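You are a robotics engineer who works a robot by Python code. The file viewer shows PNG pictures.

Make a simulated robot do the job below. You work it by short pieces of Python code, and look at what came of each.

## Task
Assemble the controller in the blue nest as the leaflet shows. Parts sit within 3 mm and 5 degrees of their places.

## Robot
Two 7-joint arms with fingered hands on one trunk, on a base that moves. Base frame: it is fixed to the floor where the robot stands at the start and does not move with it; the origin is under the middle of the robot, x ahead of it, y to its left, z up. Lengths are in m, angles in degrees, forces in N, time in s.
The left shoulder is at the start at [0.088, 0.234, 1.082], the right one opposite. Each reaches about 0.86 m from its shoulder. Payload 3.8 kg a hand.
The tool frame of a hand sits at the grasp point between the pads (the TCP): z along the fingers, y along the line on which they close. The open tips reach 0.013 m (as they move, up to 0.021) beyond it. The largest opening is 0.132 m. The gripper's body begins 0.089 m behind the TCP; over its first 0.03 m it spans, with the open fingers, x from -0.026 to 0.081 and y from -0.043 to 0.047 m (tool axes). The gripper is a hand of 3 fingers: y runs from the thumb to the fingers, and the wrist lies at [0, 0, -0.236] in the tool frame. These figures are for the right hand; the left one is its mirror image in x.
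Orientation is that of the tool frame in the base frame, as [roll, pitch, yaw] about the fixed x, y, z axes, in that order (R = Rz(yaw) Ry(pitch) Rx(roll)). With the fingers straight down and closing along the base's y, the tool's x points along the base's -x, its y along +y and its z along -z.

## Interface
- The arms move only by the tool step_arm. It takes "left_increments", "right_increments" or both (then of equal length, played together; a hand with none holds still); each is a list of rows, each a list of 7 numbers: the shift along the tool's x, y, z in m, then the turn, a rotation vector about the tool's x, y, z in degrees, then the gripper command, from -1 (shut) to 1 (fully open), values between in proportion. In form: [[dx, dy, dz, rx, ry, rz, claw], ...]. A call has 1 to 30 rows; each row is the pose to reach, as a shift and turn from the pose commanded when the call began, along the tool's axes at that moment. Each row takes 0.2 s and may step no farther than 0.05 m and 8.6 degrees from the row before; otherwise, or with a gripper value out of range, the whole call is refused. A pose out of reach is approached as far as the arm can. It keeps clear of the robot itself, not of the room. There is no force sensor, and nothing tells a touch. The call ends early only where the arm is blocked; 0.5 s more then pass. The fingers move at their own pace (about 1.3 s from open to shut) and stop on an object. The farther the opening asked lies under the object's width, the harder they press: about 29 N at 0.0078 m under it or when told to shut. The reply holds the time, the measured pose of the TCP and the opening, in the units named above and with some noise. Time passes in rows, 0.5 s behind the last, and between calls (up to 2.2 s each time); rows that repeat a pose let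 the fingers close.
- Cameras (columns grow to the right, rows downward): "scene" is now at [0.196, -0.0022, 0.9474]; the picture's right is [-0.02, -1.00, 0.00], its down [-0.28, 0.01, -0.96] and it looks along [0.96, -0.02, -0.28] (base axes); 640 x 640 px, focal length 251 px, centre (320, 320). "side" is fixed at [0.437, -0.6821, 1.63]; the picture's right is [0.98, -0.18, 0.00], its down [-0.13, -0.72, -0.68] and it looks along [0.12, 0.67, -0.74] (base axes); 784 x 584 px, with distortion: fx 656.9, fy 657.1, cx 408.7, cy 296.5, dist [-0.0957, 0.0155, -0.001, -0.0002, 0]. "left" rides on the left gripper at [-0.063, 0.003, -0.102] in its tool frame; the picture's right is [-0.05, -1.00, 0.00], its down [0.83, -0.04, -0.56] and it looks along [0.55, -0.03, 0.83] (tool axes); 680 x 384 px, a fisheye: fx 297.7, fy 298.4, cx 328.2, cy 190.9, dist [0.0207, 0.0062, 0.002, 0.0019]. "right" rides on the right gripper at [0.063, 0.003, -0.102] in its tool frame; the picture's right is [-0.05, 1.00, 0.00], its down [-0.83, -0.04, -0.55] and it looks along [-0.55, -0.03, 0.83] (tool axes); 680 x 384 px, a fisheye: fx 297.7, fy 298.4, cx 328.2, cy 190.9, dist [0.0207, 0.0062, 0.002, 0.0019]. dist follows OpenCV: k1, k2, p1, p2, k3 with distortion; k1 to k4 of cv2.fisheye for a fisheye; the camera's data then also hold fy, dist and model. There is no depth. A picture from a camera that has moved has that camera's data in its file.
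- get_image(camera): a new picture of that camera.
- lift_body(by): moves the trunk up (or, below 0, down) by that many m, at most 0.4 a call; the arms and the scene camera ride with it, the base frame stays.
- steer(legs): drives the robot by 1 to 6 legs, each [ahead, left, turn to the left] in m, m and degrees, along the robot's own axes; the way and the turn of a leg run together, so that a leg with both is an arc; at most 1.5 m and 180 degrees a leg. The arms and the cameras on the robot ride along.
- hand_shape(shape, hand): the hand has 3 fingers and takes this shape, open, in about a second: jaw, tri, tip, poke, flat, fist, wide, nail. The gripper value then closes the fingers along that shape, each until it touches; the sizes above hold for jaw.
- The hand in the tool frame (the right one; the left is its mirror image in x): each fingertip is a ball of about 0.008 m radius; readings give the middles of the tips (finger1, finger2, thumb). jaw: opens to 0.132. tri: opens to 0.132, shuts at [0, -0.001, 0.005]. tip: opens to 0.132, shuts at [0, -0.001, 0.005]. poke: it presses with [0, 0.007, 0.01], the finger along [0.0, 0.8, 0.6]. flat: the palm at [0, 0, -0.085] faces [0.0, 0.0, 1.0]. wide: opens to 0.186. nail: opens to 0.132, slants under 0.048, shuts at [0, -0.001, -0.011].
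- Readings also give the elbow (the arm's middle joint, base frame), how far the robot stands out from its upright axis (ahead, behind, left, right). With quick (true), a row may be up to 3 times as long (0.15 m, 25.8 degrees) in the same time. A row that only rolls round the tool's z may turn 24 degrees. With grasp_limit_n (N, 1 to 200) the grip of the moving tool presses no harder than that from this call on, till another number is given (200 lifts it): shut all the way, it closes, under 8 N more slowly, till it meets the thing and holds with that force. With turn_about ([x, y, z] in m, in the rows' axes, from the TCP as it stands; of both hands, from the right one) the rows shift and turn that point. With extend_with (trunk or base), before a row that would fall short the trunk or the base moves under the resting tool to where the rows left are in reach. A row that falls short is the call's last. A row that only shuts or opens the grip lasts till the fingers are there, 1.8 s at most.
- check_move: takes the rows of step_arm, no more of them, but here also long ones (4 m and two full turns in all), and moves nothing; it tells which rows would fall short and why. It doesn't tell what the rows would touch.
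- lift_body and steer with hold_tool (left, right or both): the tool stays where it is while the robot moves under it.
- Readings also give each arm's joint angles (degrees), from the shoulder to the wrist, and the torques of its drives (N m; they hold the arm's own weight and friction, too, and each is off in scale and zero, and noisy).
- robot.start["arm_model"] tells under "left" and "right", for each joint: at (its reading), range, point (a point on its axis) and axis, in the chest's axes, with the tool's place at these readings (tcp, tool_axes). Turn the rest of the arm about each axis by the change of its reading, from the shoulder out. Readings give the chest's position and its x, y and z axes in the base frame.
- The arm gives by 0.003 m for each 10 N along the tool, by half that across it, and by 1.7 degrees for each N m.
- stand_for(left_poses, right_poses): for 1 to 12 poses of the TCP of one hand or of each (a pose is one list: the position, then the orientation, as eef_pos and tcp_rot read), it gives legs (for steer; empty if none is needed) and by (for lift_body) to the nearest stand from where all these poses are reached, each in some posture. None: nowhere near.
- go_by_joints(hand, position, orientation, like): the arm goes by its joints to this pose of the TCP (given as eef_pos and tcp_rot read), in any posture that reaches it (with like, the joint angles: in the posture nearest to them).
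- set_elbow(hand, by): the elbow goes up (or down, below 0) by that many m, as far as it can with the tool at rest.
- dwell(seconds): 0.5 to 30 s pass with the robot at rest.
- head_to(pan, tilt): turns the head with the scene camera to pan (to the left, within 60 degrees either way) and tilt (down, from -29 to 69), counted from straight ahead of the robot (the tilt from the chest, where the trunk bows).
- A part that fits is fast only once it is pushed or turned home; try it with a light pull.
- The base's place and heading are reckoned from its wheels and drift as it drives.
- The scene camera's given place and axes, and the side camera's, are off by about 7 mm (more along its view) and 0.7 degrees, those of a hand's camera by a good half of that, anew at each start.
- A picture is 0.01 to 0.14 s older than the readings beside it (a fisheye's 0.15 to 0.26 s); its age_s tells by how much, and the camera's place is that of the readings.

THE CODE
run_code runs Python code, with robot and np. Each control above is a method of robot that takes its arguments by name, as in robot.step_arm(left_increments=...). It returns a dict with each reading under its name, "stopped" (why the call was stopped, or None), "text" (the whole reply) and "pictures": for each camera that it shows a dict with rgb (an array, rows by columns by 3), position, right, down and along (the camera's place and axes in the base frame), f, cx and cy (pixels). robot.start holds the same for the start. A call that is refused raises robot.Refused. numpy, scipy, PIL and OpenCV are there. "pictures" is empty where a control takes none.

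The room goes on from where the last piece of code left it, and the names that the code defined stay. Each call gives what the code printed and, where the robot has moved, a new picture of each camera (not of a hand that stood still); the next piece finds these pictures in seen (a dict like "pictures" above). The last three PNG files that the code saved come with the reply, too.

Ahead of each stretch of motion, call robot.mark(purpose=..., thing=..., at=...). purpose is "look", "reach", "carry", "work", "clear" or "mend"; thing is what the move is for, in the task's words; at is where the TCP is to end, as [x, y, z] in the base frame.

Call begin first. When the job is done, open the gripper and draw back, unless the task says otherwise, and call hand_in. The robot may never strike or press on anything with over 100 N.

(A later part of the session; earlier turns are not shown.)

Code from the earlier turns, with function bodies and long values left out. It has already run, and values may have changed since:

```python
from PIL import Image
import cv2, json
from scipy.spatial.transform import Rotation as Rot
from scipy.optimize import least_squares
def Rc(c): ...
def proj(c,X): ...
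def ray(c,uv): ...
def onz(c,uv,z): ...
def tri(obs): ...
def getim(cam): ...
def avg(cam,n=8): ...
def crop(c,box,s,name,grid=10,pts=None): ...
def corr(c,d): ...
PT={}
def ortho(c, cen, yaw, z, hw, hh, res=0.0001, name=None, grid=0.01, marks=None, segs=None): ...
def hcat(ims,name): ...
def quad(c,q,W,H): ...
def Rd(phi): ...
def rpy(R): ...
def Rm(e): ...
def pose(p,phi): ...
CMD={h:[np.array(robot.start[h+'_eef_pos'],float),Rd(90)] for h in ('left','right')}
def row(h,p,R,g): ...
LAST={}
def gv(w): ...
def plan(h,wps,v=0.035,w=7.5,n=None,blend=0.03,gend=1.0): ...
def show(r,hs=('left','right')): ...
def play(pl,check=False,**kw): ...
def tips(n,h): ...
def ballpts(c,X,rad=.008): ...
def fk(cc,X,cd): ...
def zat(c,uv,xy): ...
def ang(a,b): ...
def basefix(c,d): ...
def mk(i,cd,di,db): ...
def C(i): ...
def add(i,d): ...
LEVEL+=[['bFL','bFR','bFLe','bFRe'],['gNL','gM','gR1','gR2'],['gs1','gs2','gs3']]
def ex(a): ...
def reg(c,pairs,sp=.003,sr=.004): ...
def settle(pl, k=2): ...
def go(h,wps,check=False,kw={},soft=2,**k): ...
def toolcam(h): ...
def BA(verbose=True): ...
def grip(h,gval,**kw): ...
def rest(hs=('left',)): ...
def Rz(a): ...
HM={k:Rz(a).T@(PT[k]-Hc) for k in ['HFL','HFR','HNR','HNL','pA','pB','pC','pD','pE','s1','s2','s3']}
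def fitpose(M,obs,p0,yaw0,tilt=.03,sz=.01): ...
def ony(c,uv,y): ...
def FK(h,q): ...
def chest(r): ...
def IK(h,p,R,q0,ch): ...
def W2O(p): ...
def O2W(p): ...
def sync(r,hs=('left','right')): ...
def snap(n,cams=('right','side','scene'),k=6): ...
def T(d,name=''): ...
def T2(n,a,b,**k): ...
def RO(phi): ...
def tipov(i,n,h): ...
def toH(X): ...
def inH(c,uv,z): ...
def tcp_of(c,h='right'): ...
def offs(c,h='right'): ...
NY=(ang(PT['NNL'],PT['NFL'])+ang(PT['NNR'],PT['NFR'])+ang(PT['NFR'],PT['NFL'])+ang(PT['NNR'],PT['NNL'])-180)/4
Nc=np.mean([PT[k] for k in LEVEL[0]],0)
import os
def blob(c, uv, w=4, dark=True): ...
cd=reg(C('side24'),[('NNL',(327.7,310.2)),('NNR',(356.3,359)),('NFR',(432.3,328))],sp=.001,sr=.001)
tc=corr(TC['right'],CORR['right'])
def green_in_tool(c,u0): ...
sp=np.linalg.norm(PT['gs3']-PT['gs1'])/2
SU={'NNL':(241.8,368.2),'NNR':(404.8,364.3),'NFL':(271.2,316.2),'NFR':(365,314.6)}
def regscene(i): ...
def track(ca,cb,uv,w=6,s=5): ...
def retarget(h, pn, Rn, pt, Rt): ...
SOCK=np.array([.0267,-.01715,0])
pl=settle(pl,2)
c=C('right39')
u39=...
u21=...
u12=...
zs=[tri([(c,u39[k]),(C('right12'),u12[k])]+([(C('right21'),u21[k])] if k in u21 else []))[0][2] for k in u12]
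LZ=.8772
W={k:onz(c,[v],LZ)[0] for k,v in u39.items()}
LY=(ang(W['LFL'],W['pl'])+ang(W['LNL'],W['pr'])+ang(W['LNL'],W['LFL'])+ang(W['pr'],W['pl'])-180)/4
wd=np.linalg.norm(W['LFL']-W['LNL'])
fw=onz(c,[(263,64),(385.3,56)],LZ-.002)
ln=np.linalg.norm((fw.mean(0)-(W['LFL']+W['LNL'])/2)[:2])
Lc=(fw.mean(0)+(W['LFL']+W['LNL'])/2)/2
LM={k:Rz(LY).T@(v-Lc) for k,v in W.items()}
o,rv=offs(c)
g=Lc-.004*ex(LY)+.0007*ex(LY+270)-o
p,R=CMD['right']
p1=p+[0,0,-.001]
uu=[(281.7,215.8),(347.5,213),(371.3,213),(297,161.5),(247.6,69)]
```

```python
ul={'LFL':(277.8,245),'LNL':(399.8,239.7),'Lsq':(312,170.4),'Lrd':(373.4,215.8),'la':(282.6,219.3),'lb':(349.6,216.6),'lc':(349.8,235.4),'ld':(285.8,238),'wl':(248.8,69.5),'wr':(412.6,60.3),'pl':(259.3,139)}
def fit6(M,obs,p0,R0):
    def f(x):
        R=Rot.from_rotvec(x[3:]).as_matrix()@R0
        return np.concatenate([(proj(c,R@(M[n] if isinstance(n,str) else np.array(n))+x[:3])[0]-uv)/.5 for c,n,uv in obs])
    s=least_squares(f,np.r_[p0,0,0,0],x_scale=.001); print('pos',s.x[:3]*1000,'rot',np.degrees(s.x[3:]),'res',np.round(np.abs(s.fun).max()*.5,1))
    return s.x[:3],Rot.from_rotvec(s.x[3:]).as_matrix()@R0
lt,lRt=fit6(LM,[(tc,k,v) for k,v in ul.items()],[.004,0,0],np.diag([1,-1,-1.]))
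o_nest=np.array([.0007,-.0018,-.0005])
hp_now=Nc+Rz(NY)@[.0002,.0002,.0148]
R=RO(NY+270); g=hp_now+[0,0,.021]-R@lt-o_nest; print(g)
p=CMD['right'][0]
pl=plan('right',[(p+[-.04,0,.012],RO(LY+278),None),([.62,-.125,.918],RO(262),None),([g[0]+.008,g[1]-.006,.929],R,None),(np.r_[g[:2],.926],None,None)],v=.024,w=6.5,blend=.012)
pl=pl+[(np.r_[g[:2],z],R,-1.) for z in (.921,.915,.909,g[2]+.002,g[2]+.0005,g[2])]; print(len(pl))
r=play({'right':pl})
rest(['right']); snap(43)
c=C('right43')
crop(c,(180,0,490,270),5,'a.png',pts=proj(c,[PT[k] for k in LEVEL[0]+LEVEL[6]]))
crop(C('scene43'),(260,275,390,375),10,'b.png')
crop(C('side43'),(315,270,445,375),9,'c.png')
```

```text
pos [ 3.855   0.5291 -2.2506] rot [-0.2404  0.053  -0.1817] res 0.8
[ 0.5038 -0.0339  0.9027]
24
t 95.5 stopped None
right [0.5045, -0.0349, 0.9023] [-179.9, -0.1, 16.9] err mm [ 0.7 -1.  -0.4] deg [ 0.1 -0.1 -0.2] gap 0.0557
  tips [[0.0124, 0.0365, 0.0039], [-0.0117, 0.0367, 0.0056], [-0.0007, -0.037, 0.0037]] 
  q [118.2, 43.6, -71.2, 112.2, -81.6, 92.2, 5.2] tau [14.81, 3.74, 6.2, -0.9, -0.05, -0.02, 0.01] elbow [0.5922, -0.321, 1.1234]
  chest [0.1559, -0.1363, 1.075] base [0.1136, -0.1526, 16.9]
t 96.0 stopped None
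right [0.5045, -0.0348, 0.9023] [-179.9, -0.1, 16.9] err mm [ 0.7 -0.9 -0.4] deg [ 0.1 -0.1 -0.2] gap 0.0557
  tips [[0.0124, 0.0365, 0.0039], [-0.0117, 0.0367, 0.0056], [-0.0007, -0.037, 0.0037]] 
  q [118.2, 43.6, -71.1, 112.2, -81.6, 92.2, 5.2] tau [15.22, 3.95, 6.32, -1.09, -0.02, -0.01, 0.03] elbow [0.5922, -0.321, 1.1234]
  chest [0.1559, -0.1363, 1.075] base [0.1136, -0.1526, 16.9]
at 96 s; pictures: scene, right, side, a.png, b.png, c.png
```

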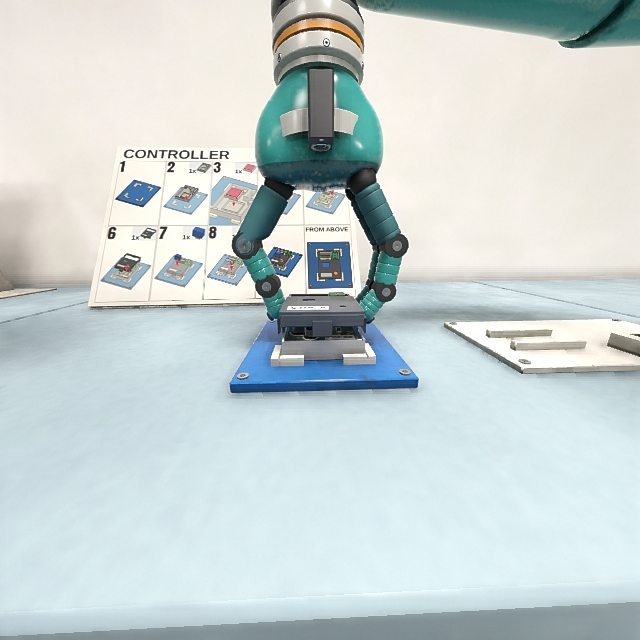

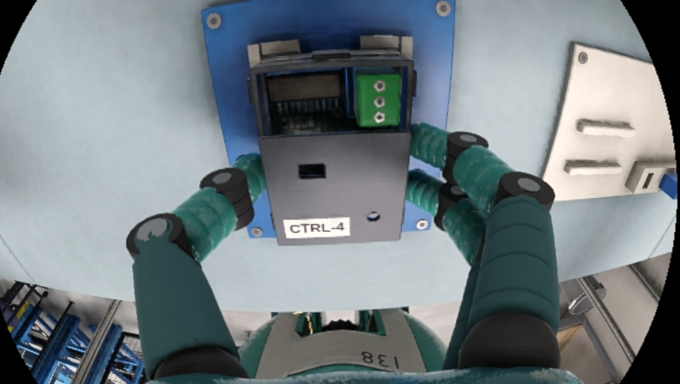

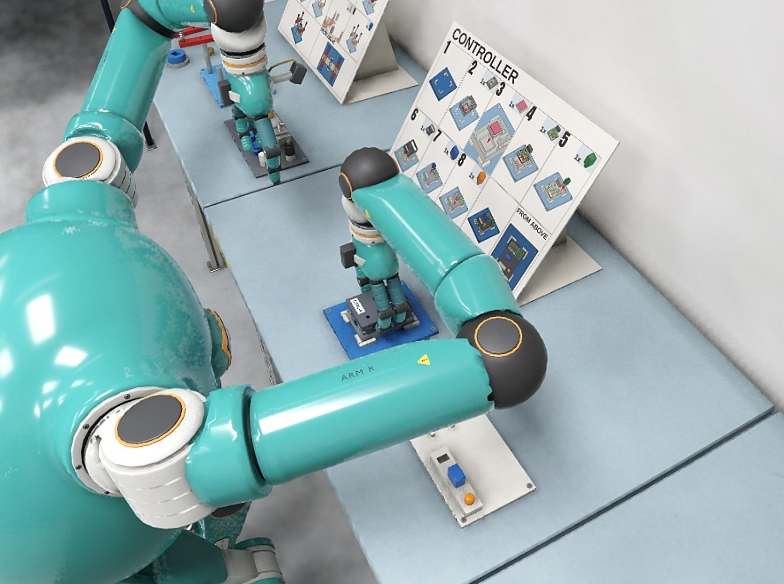

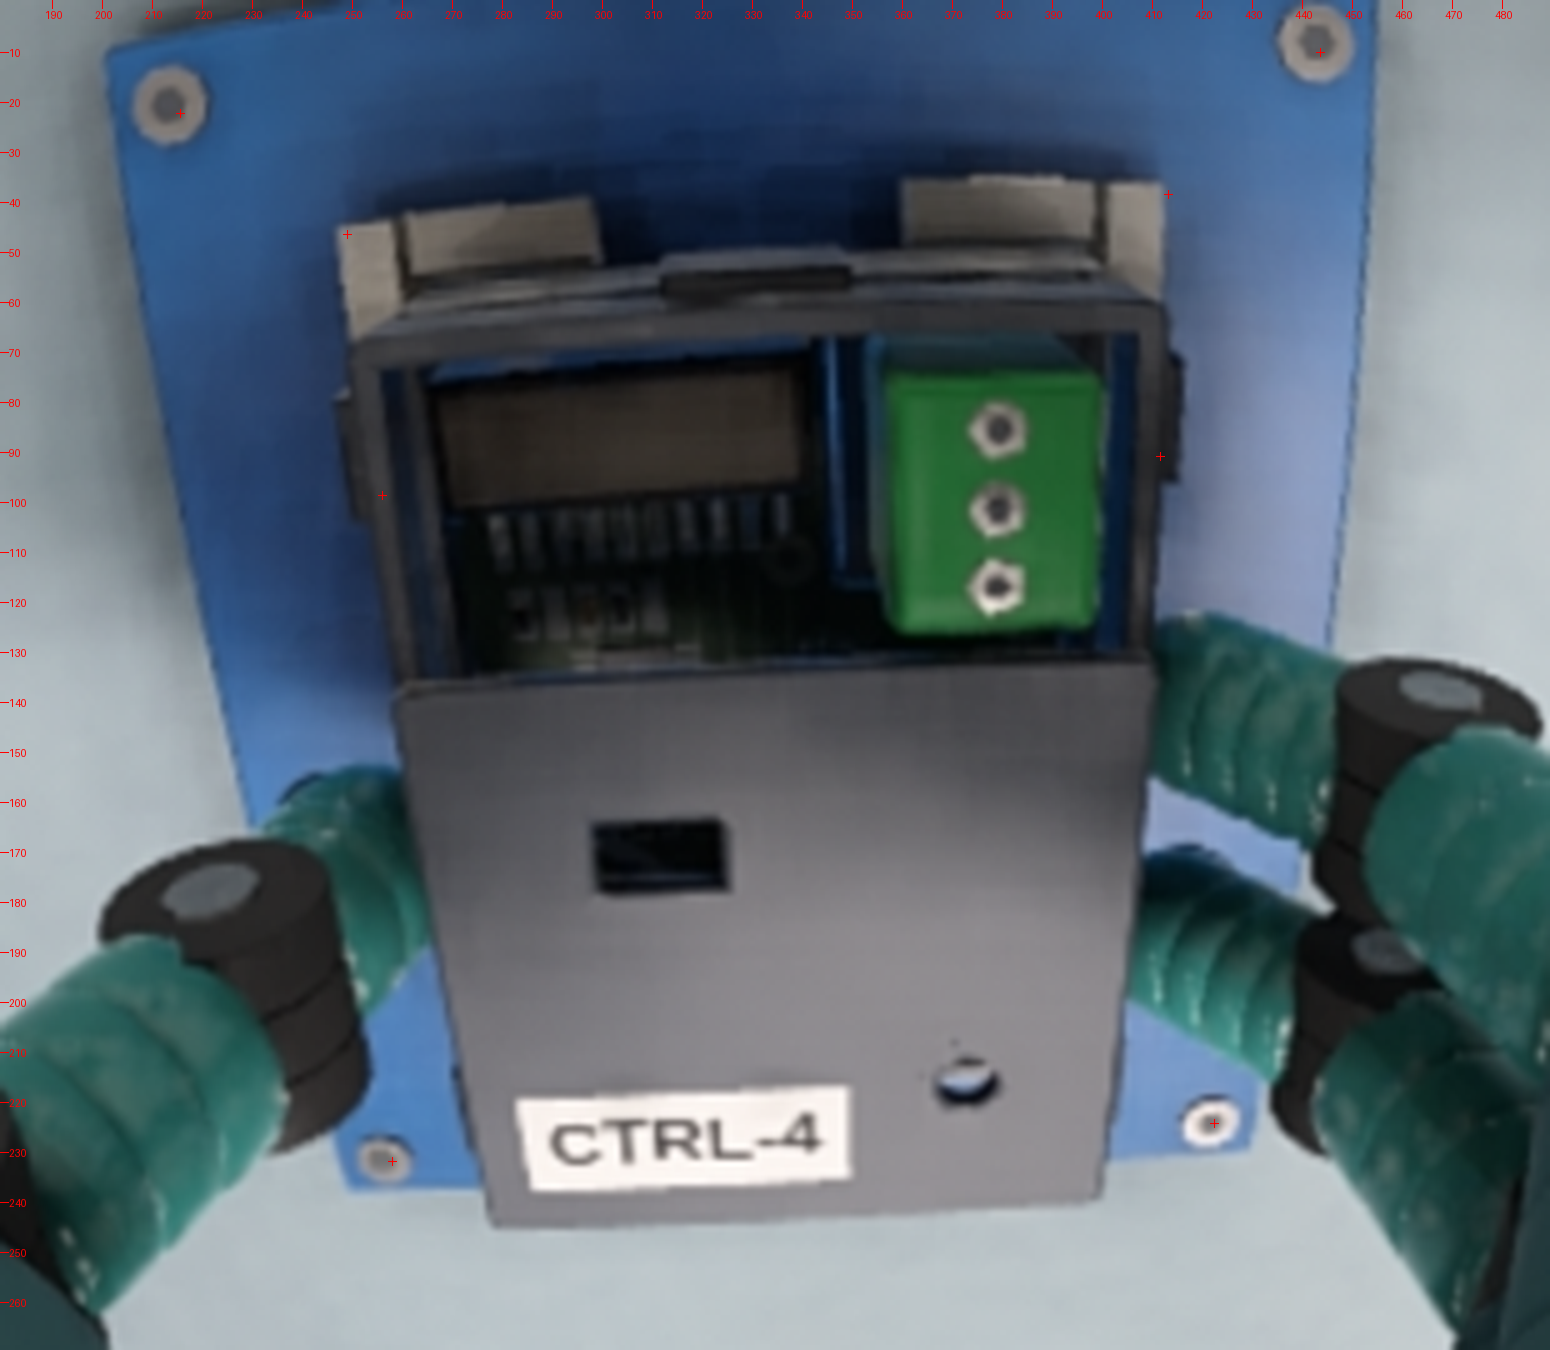

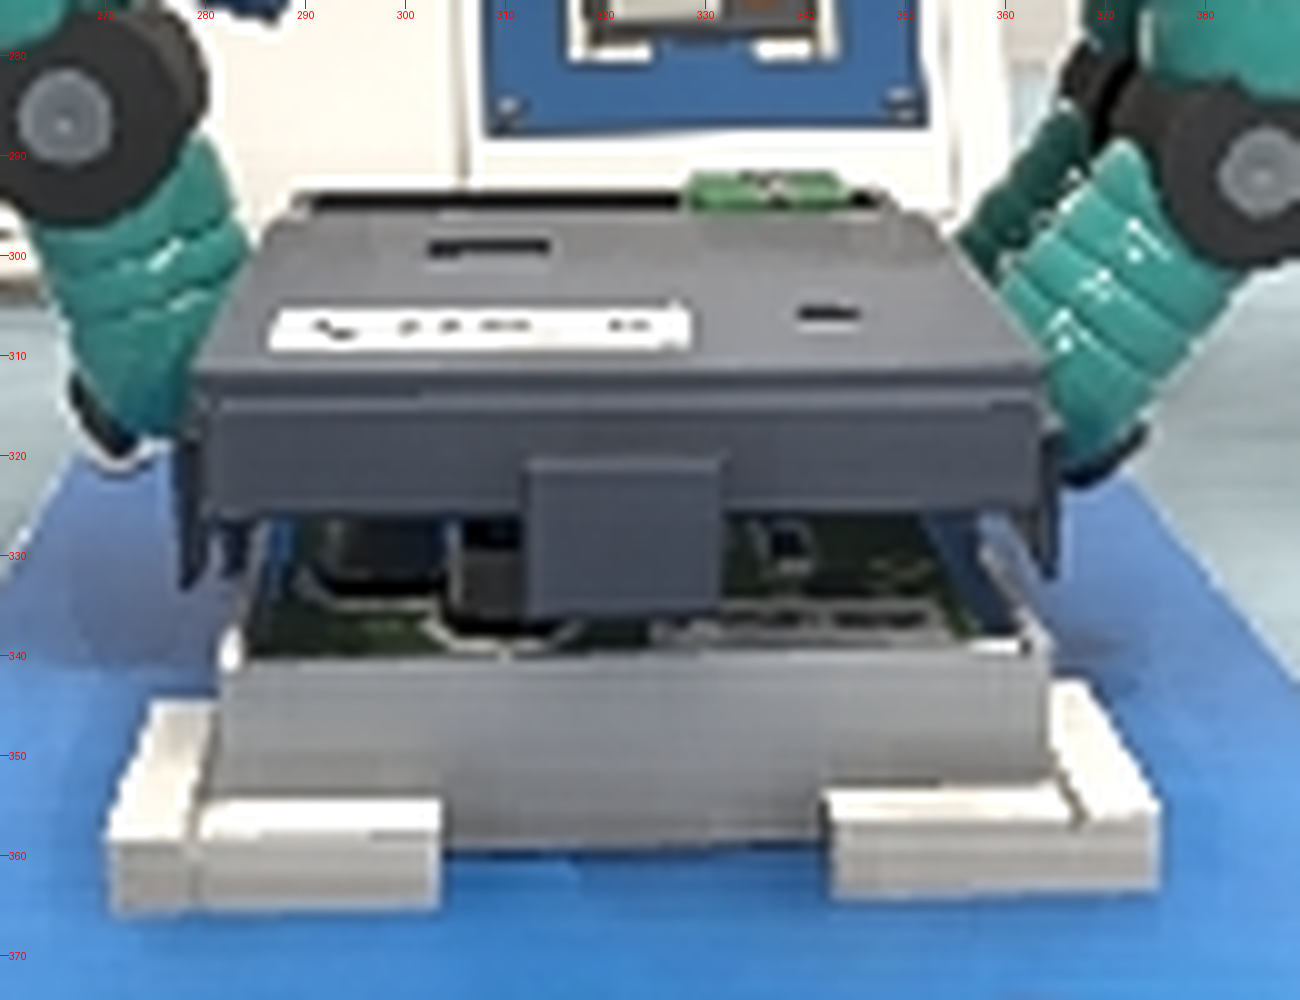

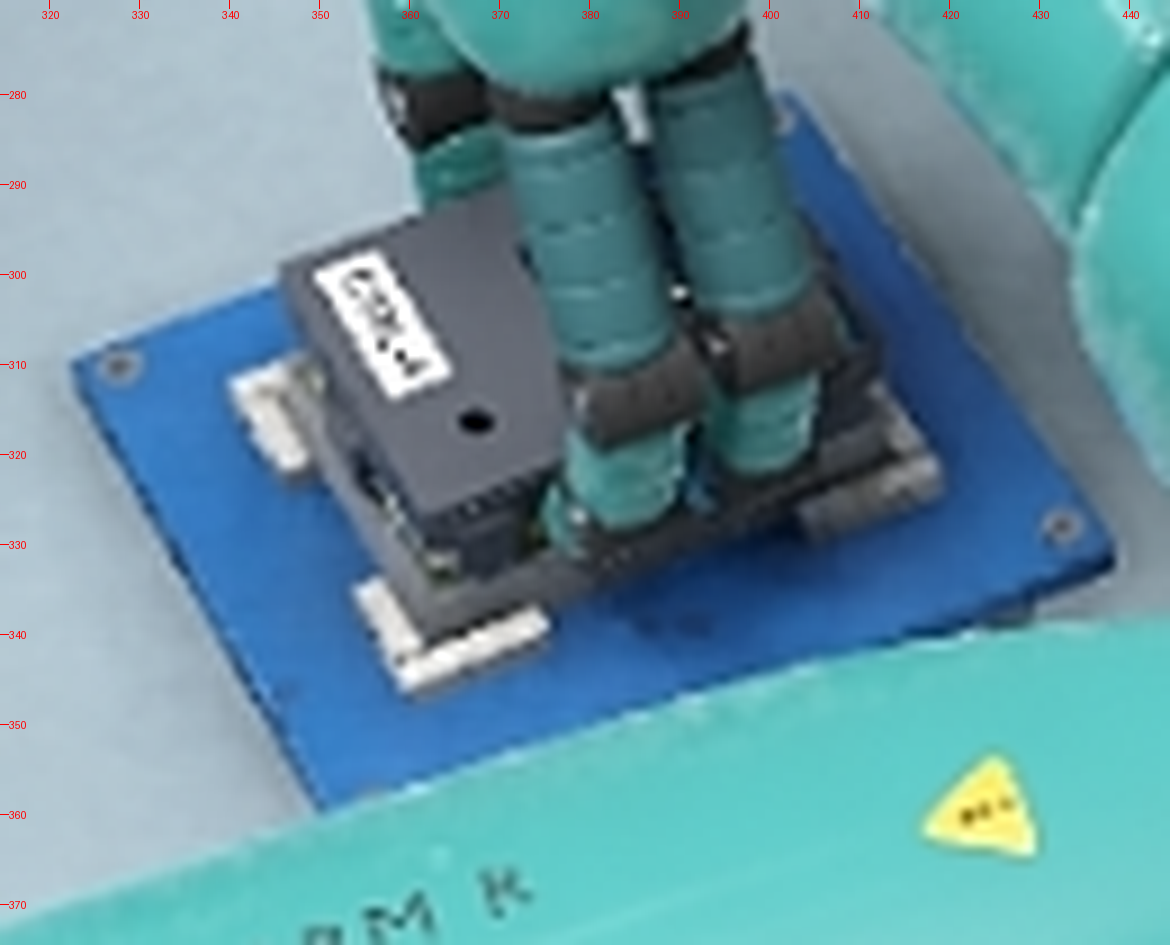

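```python
c=C('right43')
cr=reg(c,[('NFL',(213.4,20.7)),('NFR',(442.8,8)),('NNL',(256.3,231.6)),('NNR',(421.5,224.2)),('bFL',(246.7,44.6)),('bFR',(412,35.6))],sr=.003)
o,rv=offs(cr)
def regscene(i):
    c=C(i); c0=C('scene24'); u0=np.array(list(SU.values())); P=[PT[k] for k in SU]
    guess=u0+proj(c,P)-proj(c0,P); a=cv2.cvtColor(c0['rgb'].astype(np.float32),cv2.COLOR_RGB2GRAY); b=cv2.cvtColor(c['rgb'].astype(np.float32),cv2.COLOR_RGB2GRAY); out=[]; w=6; s=3
    for u,g in zip(u0,np.round(guess)):
        M=cv2.matchTemplate(cv2.getRectSubPix(b,(2*(w+s)+1,)*2,(float(g[0]),float(g[1]))),cv2.getRectSubPix(a,(2*w+1,)*2,(float(u[0]),float(u[1]))),cv2.TM_CCOEFF_NORMED)
        M=cv2.resize(M,None,fx=10,fy=10,interpolation=cv2.INTER_CUBIC); y,x=np.unravel_index(M.argmax(),M.shape); out.append((g+[(x+.5)/10-.5-s,(y+.5)/10-.5-s],M.max()))
    return reg(c,[(k,u) for k,(u,q) in zip(SU,out) if q>.85],sp=.001,sr=.002)
cs=regscene('scene43')
gz=.0203
hp,hR=fitpose(HM,[(cr,SOCK+[sp,0,gz],(379.1,85.5)),(cr,SOCK+[0,0,gz],(379,101.3)),(cr,SOCK+[-sp,0,gz],(378.8,116.7)),(cs,'HFL',(281.4,341.3)),(cs,'HNL',(364.5,338.8)),(cd,'HNL',(362,335.8))],Nc+[0,0,.0148],17,tilt=.001,sz=.0003)
print('housing rel nest',Rz(NY).T@(hp-Nc)*1000)
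print('far rim edge',inH(cr,[(370,51.7),(390,51.3),(280,57.3)],0))
ul['Lrd']=(372.7,215.6)
lp,lR=fitpose(LM,[(cr,k,v) for k,v in ul.items()]+[(cs,'LFL',(278.7,311.6)),(cs,'LNL',(363.8,311)),(cs,'Lrd',(342.4,305.9)),(cs,'Lsq',(308.4,299.2)),(cd,'Lrd',(367.4,316.4)),(cd,'LFL',(345.3,299.3)),(cd,'LNL',(361.3,326.7))],Nc+[0,0,.035],17)
print('lid in housing',toH(lp)*1000,'rot',np.degrees(Rot.from_matrix(hR.T@lR).as_rotvec()))
print('wall bottom',zat(cs,(300,325.8),lp+lR@[-.0418,.015,0])-lp[2],'tab bottom',zat(cs,(321,336.3),lp+lR@[-.044,0,0])-lp[2])
```

```text
shift [-0.9 -1.1 -0.8] [ 0.04 -0.01 -0.01] res 0.6
true tcp [ 0.5047 -0.0357  0.902 ] minus cmd mm [ 0.9 -1.8 -0.6] deg [ 0.09 -0.11 -0.12]
shift [-0.1  0.3 -0. ] [-0.   -0.02 -0.01] res 0.1
pos [ 0.5084 -0.0353  0.8834] tilt [-0.01  0.  ] yaw 17.67 res px [-0.1  0.1 -0.   0.1  0.1 -0.1  0.4 -0.4 -0.5  0.3  0.4  0.4]
housing rel nest [ 0.1655 -0.0793 14.7976]
far rim edge [[ 42.6467 -16.7374   0.    ]
 [ 42.6944 -25.1557   0.    ]
 [ 42.7601  20.6139   0.    ]]
pos [ 0.5087 -0.0351  0.9046] tilt [ 0.28 -0.16] yaw 17.04 res px [ 0.2  0.4 -0.  -0.2 -0.6  0.5  0.6  0.5 -0.4  0.5 -0.4 -0.1  0.  -0.3 -0.2 -0.1  0.6 -0.8  0.4 -0.6 -0.7  0.4 -0.2  0.7  0.9 -0.  -0.1  0.2 -0.1  0.6 -0.
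  0.1 -0.6  0.   0.2  0.2]
lid in housing [ 0.3653  0.1471 21.2086] rot [ 0.2237 -0.2411 -0.6364]
wall bottom -0.01019033566569616 tab bottom -0.01758070589848748
at 96 s; pictures: none, as the robot has not moved
```

```python
p,R=CMD['right']; R1=Rz(.55)@R; p1=p+Rz(NY)@[-.0002,-.00015,0]
robot.mark(purpose='work',thing='lid',at=list(p1+[0,0,-.012]))
r=play({'right':[(p1+[0,0,-z],R1,-1.) for z in (.001,.003,.0055,.008,.010,.0112,.0116)]})
snap(44)
crop(C('right44'),(180,0,490,270),4,'a.png')
crop(C('scene44'),(260,275,390,375),10,'b.png')
crop(C('side44'),(315,270,445,375),8,'c.png')
```

```text
t 97.5 stopped None
right [0.504, -0.0343, 0.8917] [-180.0, -0.1, 17.7] err mm [ 0.3 -0.2  0.6] deg [ 0.  -0.1  0.1] gap 0.0556
  tips [[0.0124, 0.0365, 0.0039], [-0.0117, 0.0367, 0.0056], [-0.0007, -0.037, 0.0037]] 
  q [117.2, 43.4, -71.8, 112.6, -83.0, 91.5, 4.6] tau [14.79, 3.52, 5.78, -1.0, -0.01, -0.02, 0.04] elbow [0.5876, -0.3212, 1.1166]
  chest [0.1557, -0.1363, 1.075] base [0.1136, -0.1526, 16.9]
at 98 s; pictures: scene, right, side, a.png, b.png, c.png
```

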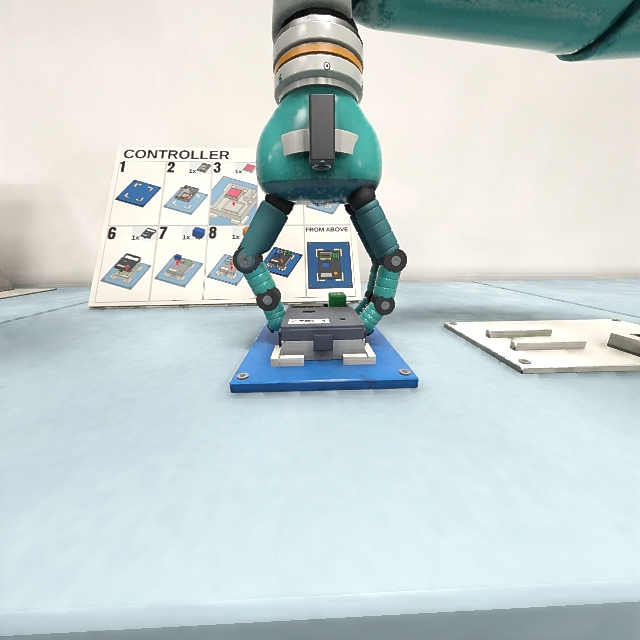

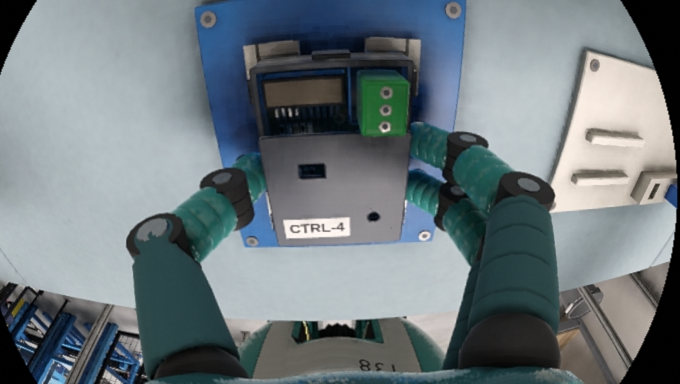

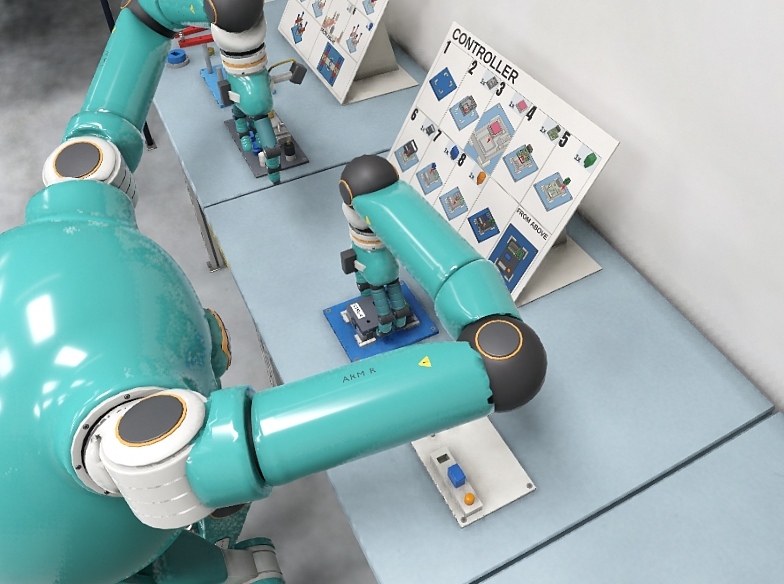

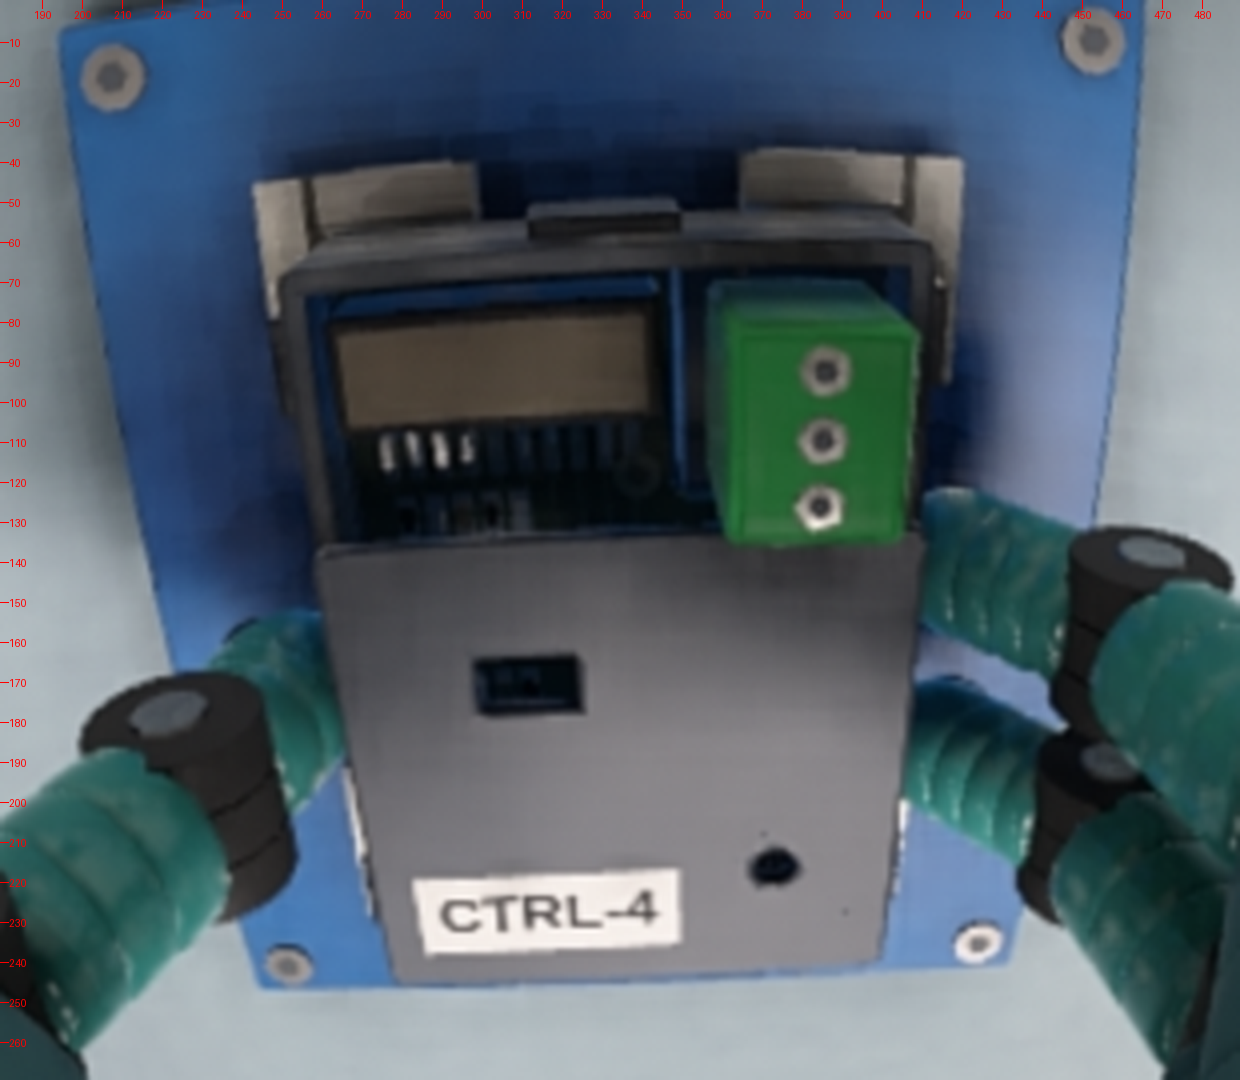

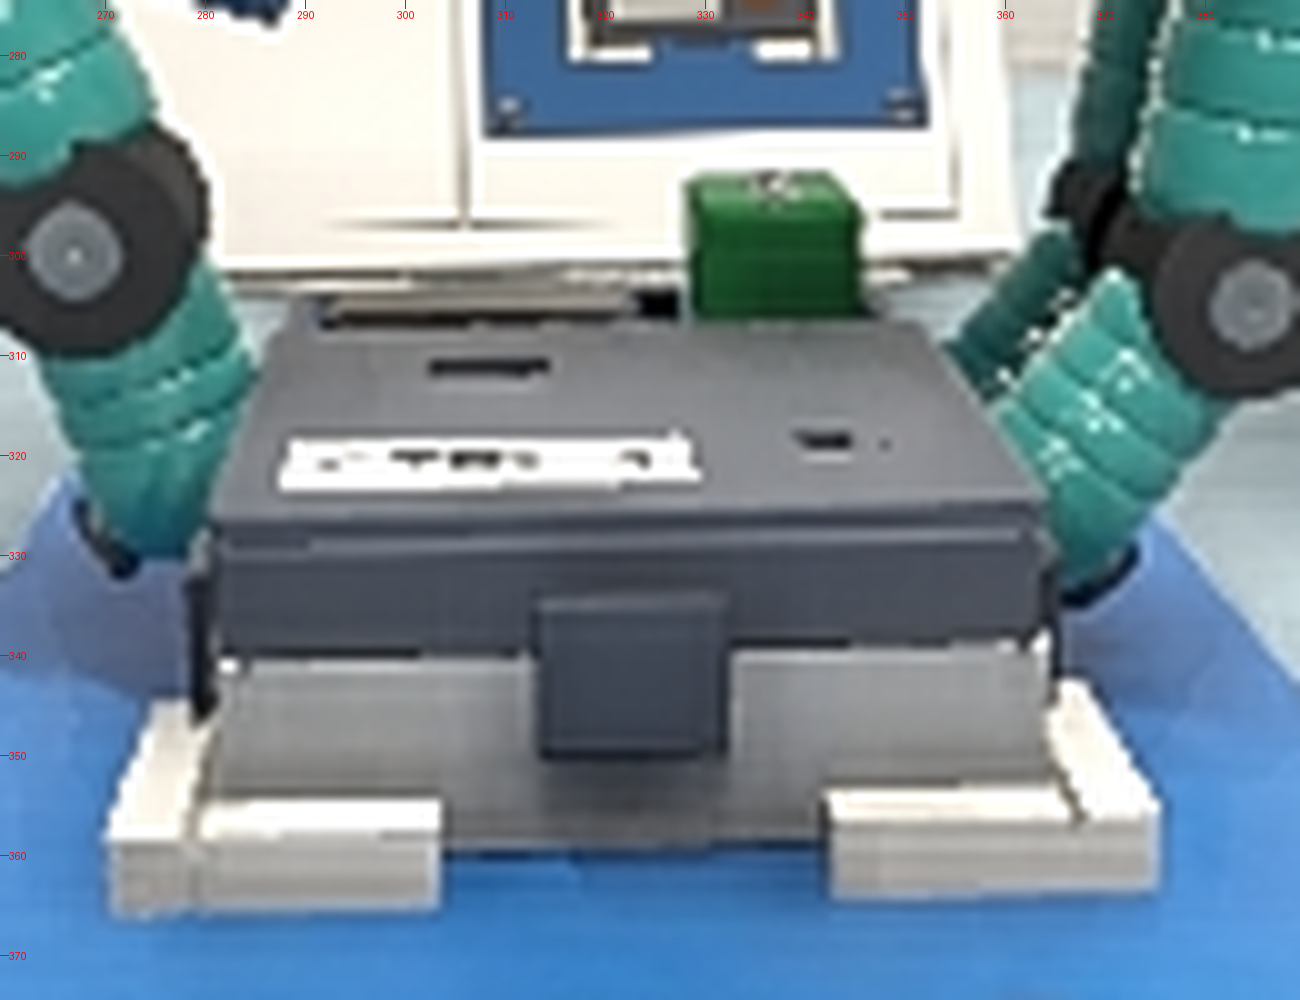

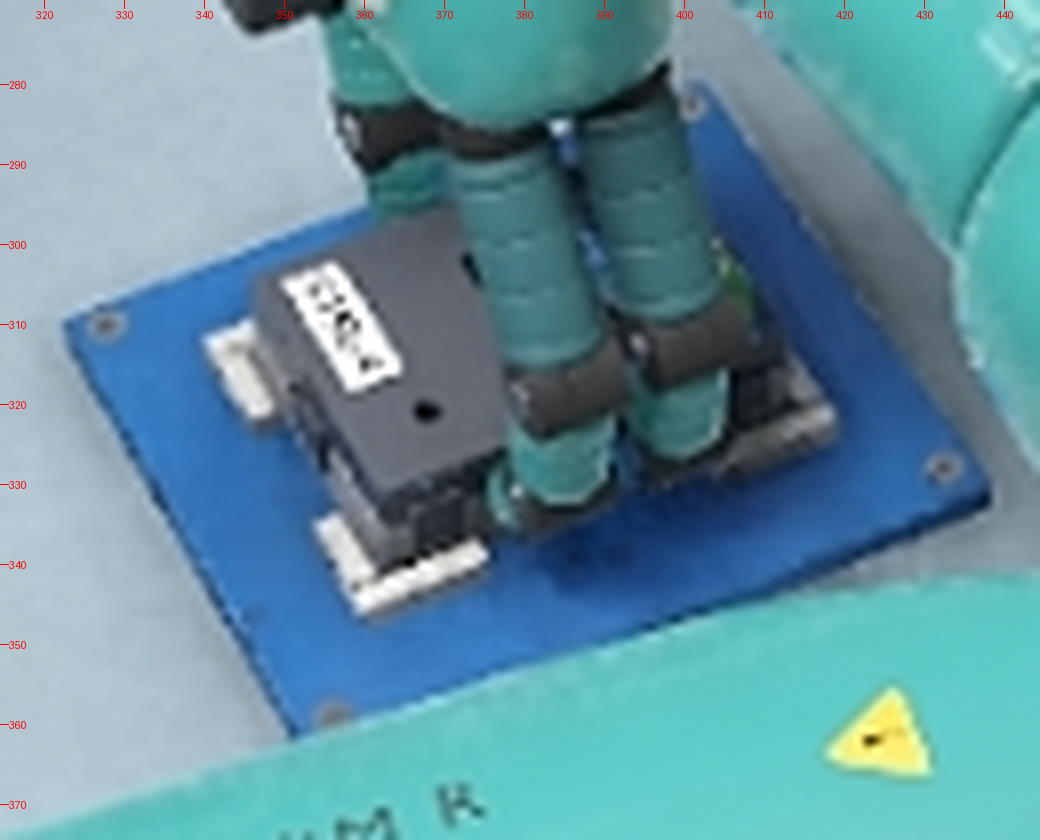

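```python
import inspect
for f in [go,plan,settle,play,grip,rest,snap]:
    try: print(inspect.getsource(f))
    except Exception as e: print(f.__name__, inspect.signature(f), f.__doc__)
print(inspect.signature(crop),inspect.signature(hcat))
snap(45)
crop(C('scene45'),(260,275,390,375),7,'a.png')
Image.fromarray(C('right45')['rgb']).resize((1360,768),Image.BICUBIC).save('b.png')
Image.fromarray(C('side45')['rgb']).resize((1176,876),Image.BICUBIC).save('c.png')
```

```text
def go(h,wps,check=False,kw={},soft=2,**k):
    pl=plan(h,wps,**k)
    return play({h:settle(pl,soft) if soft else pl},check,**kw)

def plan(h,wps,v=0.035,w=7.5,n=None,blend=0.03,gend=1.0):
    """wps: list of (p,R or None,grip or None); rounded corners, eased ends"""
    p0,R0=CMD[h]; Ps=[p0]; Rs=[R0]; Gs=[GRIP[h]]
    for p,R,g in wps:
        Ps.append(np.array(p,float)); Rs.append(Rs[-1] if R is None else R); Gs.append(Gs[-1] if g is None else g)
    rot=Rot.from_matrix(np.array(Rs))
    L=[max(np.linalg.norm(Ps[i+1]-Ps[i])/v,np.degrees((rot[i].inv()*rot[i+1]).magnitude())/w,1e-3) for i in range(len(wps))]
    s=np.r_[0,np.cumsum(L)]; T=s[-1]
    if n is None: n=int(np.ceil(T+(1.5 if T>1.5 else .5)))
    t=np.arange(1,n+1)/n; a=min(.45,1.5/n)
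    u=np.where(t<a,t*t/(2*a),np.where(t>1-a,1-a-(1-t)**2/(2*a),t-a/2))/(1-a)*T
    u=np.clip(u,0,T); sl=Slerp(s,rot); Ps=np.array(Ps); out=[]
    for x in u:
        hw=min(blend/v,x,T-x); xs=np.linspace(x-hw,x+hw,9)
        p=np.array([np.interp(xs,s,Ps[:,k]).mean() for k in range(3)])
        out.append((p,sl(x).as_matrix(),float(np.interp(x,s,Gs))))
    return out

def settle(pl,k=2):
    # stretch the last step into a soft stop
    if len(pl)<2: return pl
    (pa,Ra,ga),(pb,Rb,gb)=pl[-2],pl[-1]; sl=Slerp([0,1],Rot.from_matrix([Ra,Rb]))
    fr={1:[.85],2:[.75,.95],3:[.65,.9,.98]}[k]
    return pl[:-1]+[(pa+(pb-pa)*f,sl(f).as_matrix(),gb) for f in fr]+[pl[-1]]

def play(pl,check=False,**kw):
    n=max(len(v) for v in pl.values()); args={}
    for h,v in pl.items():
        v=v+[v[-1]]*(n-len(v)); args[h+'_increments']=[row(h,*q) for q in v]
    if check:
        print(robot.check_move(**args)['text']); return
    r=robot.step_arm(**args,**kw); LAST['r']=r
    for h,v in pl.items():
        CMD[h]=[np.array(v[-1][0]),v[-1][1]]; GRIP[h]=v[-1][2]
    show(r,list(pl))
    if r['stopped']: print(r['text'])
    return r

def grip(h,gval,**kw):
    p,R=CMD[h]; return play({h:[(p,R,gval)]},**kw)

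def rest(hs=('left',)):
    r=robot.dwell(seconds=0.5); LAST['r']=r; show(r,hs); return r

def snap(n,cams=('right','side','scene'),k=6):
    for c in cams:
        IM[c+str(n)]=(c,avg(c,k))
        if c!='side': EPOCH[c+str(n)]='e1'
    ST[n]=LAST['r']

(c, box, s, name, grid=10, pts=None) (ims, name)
at 98 s; pictures: a.png, b.png, c.png
```

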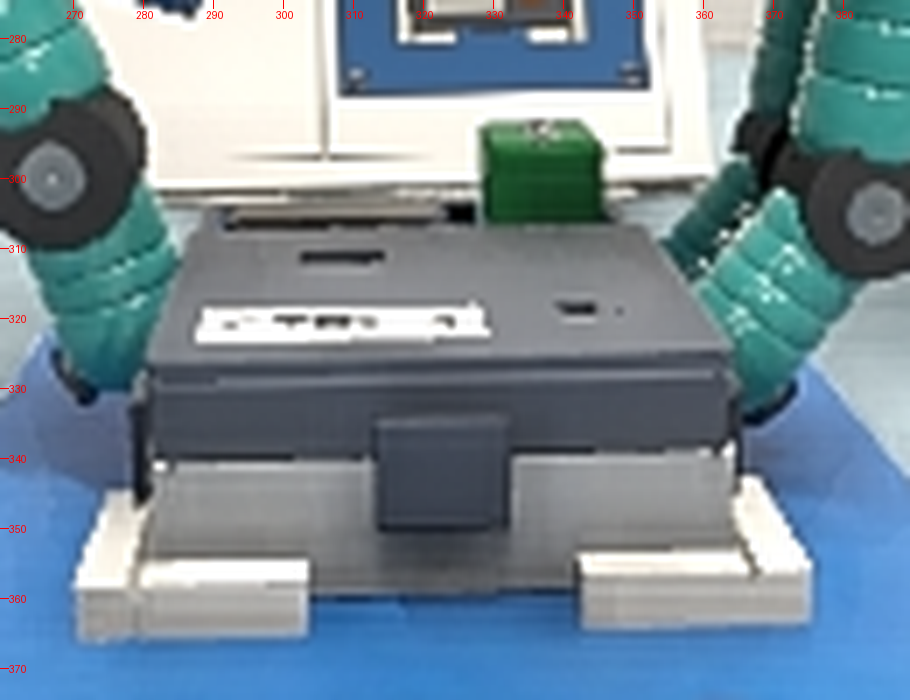

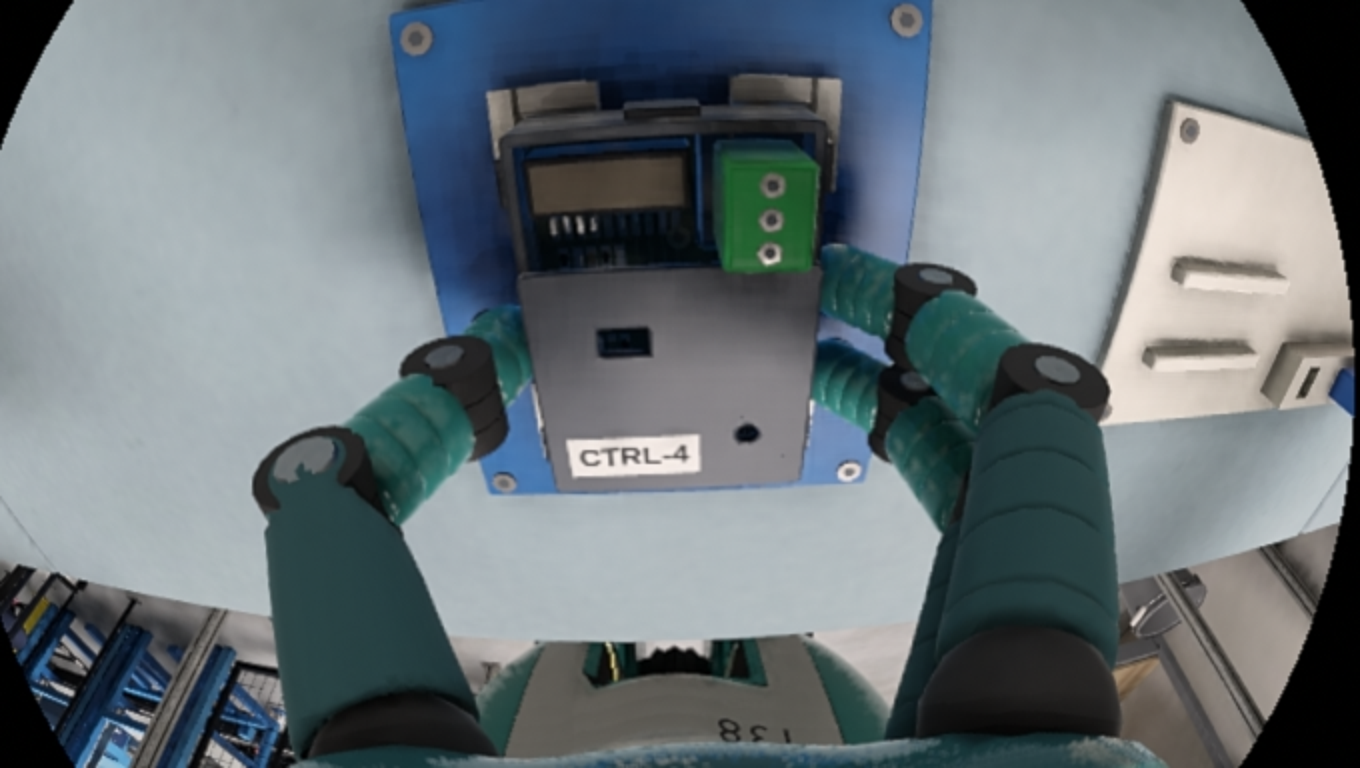

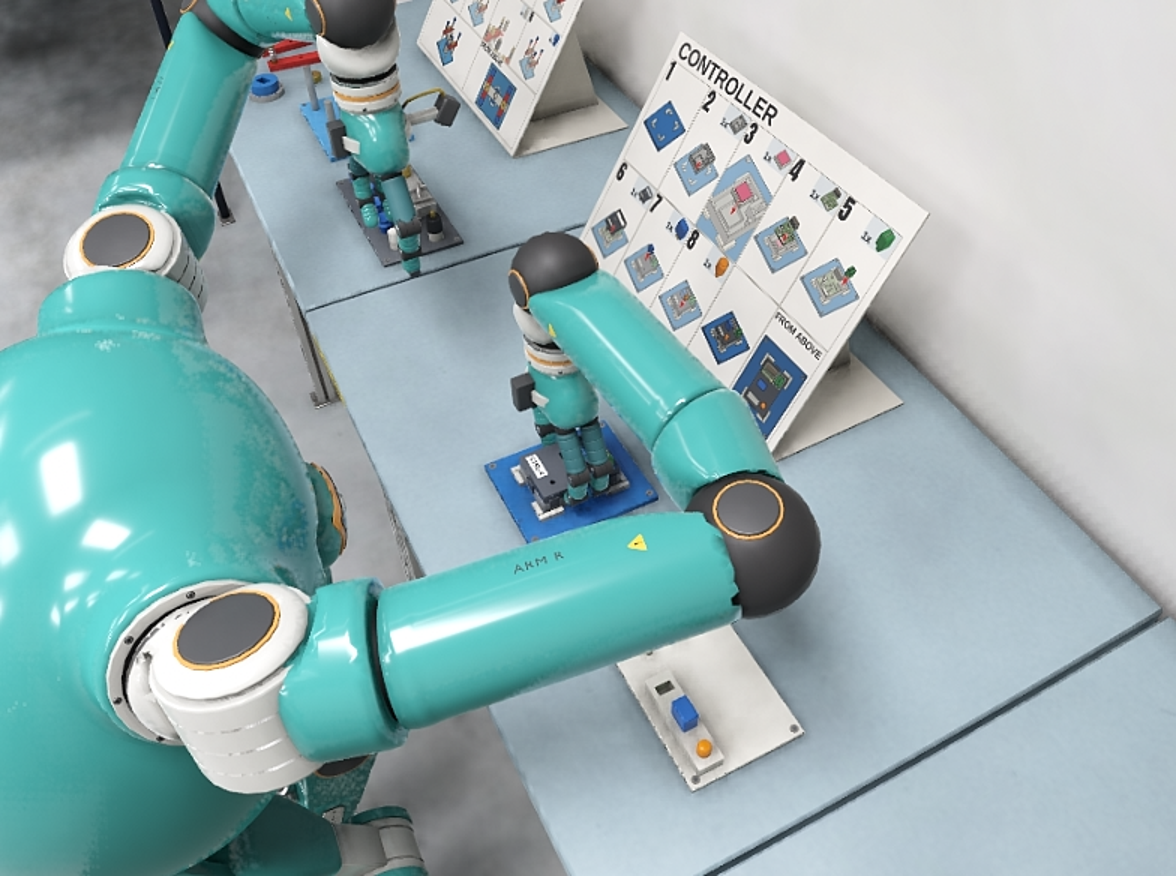

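```python
print(LAST['r']['text'][:1500])
t0=LAST['r']
pL=CMD['right'][0].copy()
robot.mark(purpose='work',thing='lid',at=list(pL+[0,0,-.004]))
r=go('right',[(pL+[0,0,-.004],None,None)],n=3,soft=1)
snap(46)
crop(C('scene45'),(260,275,390,375),6,'a.png');crop(C('scene46'),(260,275,390,375),6,'b.png')
Image.fromarray(C('right46')['rgb']).resize((1360,768),Image.BICUBIC).save('c.png')
print(r['text'][:1500])
```

```text
time_s: 97.5
left_eef_pos: [0.3665, 0.1585, 1.0507]
left_tcp_rot: [-179.8, 0.0, -162.8]
left_finger_gap: 0.0774
left_shape: jaw
left_fingertips: [[-0.0117, 0.0457, 0.0043], [0.0114, 0.0462, 0.005], [-0.0001, -0.0467, 0.0044]]
left_joint angles: [120.7, 87.7, -49.5, 130.0, -52.6, 106.2, -10.7]
left_joint torques: [9.21, 1.58, 2.22, -2.77, -0.11, -0.12, 0.02]
left_elbow: [0.2155, 0.3962, 1.1856]
right_eef_pos: [0.504, -0.0343, 0.8917]
right_tcp_rot: [-180.0, -0.1, 17.7]
right_finger_gap: 0.0556
right_shape: jaw
right_fingertips: [[0.0124, 0.0365, 0.0039], [-0.0117, 0.0367, 0.0056], [-0.0007, -0.037, 0.0037]]
right_joint angles: [117.2, 43.4, -71.8, 112.6, -83.0, 91.5, 4.6]
right_joint torques: [14.79, 3.52, 5.78, -1.0, -0.01, -0.02, 0.04]
right_elbow: [0.5876, -0.3212, 1.1166]
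right joints allow a turn about the tool's z of: [170.0, -170.0]
trunk travel left (down, up): [-0.371, 0.11]
robot x, y, heading: [0.1136, -0.1526, 16.9]
stands out: [0.492, 0.28, 0.559, 0.356]
chest position: [0.1557, -0.1363, 1.075]
chest axes: [[0.853, 0.261, -0.4519], [-0.2926, 0.9562, 0.0], [0.4321, 0.1322, 0.8921]]
head pan, tilt: [-1.2, 16.4]
t 98.5 stopped None
right [0.5032, -0.0337, 0.8914] [179.9, -0.2, 17.7] err mm [-0.5  0.4  4.3] deg [-0.  -0.2  0.1] gap 0.0556
  tips [[0.0124, 0.0365, 0.0039], [-0.0117, 0.0367, 0.0056], [-0.0007, -0.037, 0.0037]] 
  q [118.6, 43.7, -73.0, 112.7, -82.3, 90.5, 4.6] tau [11.81, 3.44, 4.01, -0.8, -0.18, -0.39, 0.01] elbow [0.5885, -0.3184, 1.1219]
  chest [0.1555, -0.1373, 1.0709] base [0.1136, -0.1526, 16.9]
time_s: 98.5
left_eef_pos: [0.3669, 0.1599, 1.0509]
left_tcp_rot: [-179.8, 0.0, -162.8]
left_finger_gap: 0.0774
left_shape: jaw
left_fingertips: [[-0.0117, 0.0457, 0.0043], [0.0114, 0.0462, 0.005], [-0.0001, -0.0467, 0.0044]]
left_joint angles: [121.3, 87.7, -49.3, 129.8, -52.3, 106.7, -10.6]
left_joint torques: [9.15, 1.03, 2.5, -2.85, -0.1, -0.18, 0.02]
left_elbow: [0.2133, 0.3949, 1.1833]
right_eef_pos: [0.5032, -0.0337, 0.8914]
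right_tcp_rot: [179.9, -0.2, 17.7]
right_finger_gap: 0.0556
right_shape: jaw
right_fingertips: [[0.0124, 0.0365, 0.0039], [-0.0117, 0.0367, 0.0056], [-0.0007, -0.037, 0.0037]]
right_joint angles: [118.6, 43.7, -73.0, 112.7, -82.3, 90.5, 4.6]
right_joint torques: [11.81, 3.44, 4.01, -0.8, -0.18, -0.39, 0.01]
right_elbow: [0.5885, -0.3184, 1.1219]
right joints allow a turn about the tool's z of: [170.0, -170.0]
trunk travel left (down, up): [-0.371, 0.11]
robot x, y, heading: [0.1136, -0.1526, 16.9]
stands out: [0.491, 0.28, 0.559, 0.355]
chest position: [0.1555, -0.1373, 1.0709]
chest axes: [[0.8512, 0.2605, -0.4557], [-0.2926, 0.9562, 0.0001], [0.4358, 0.1333, 0.8901]]
head pan, tilt: [-1.2, 16.4]
at 98 s; pictures: scene, side, a.png, b.png, c.png
```

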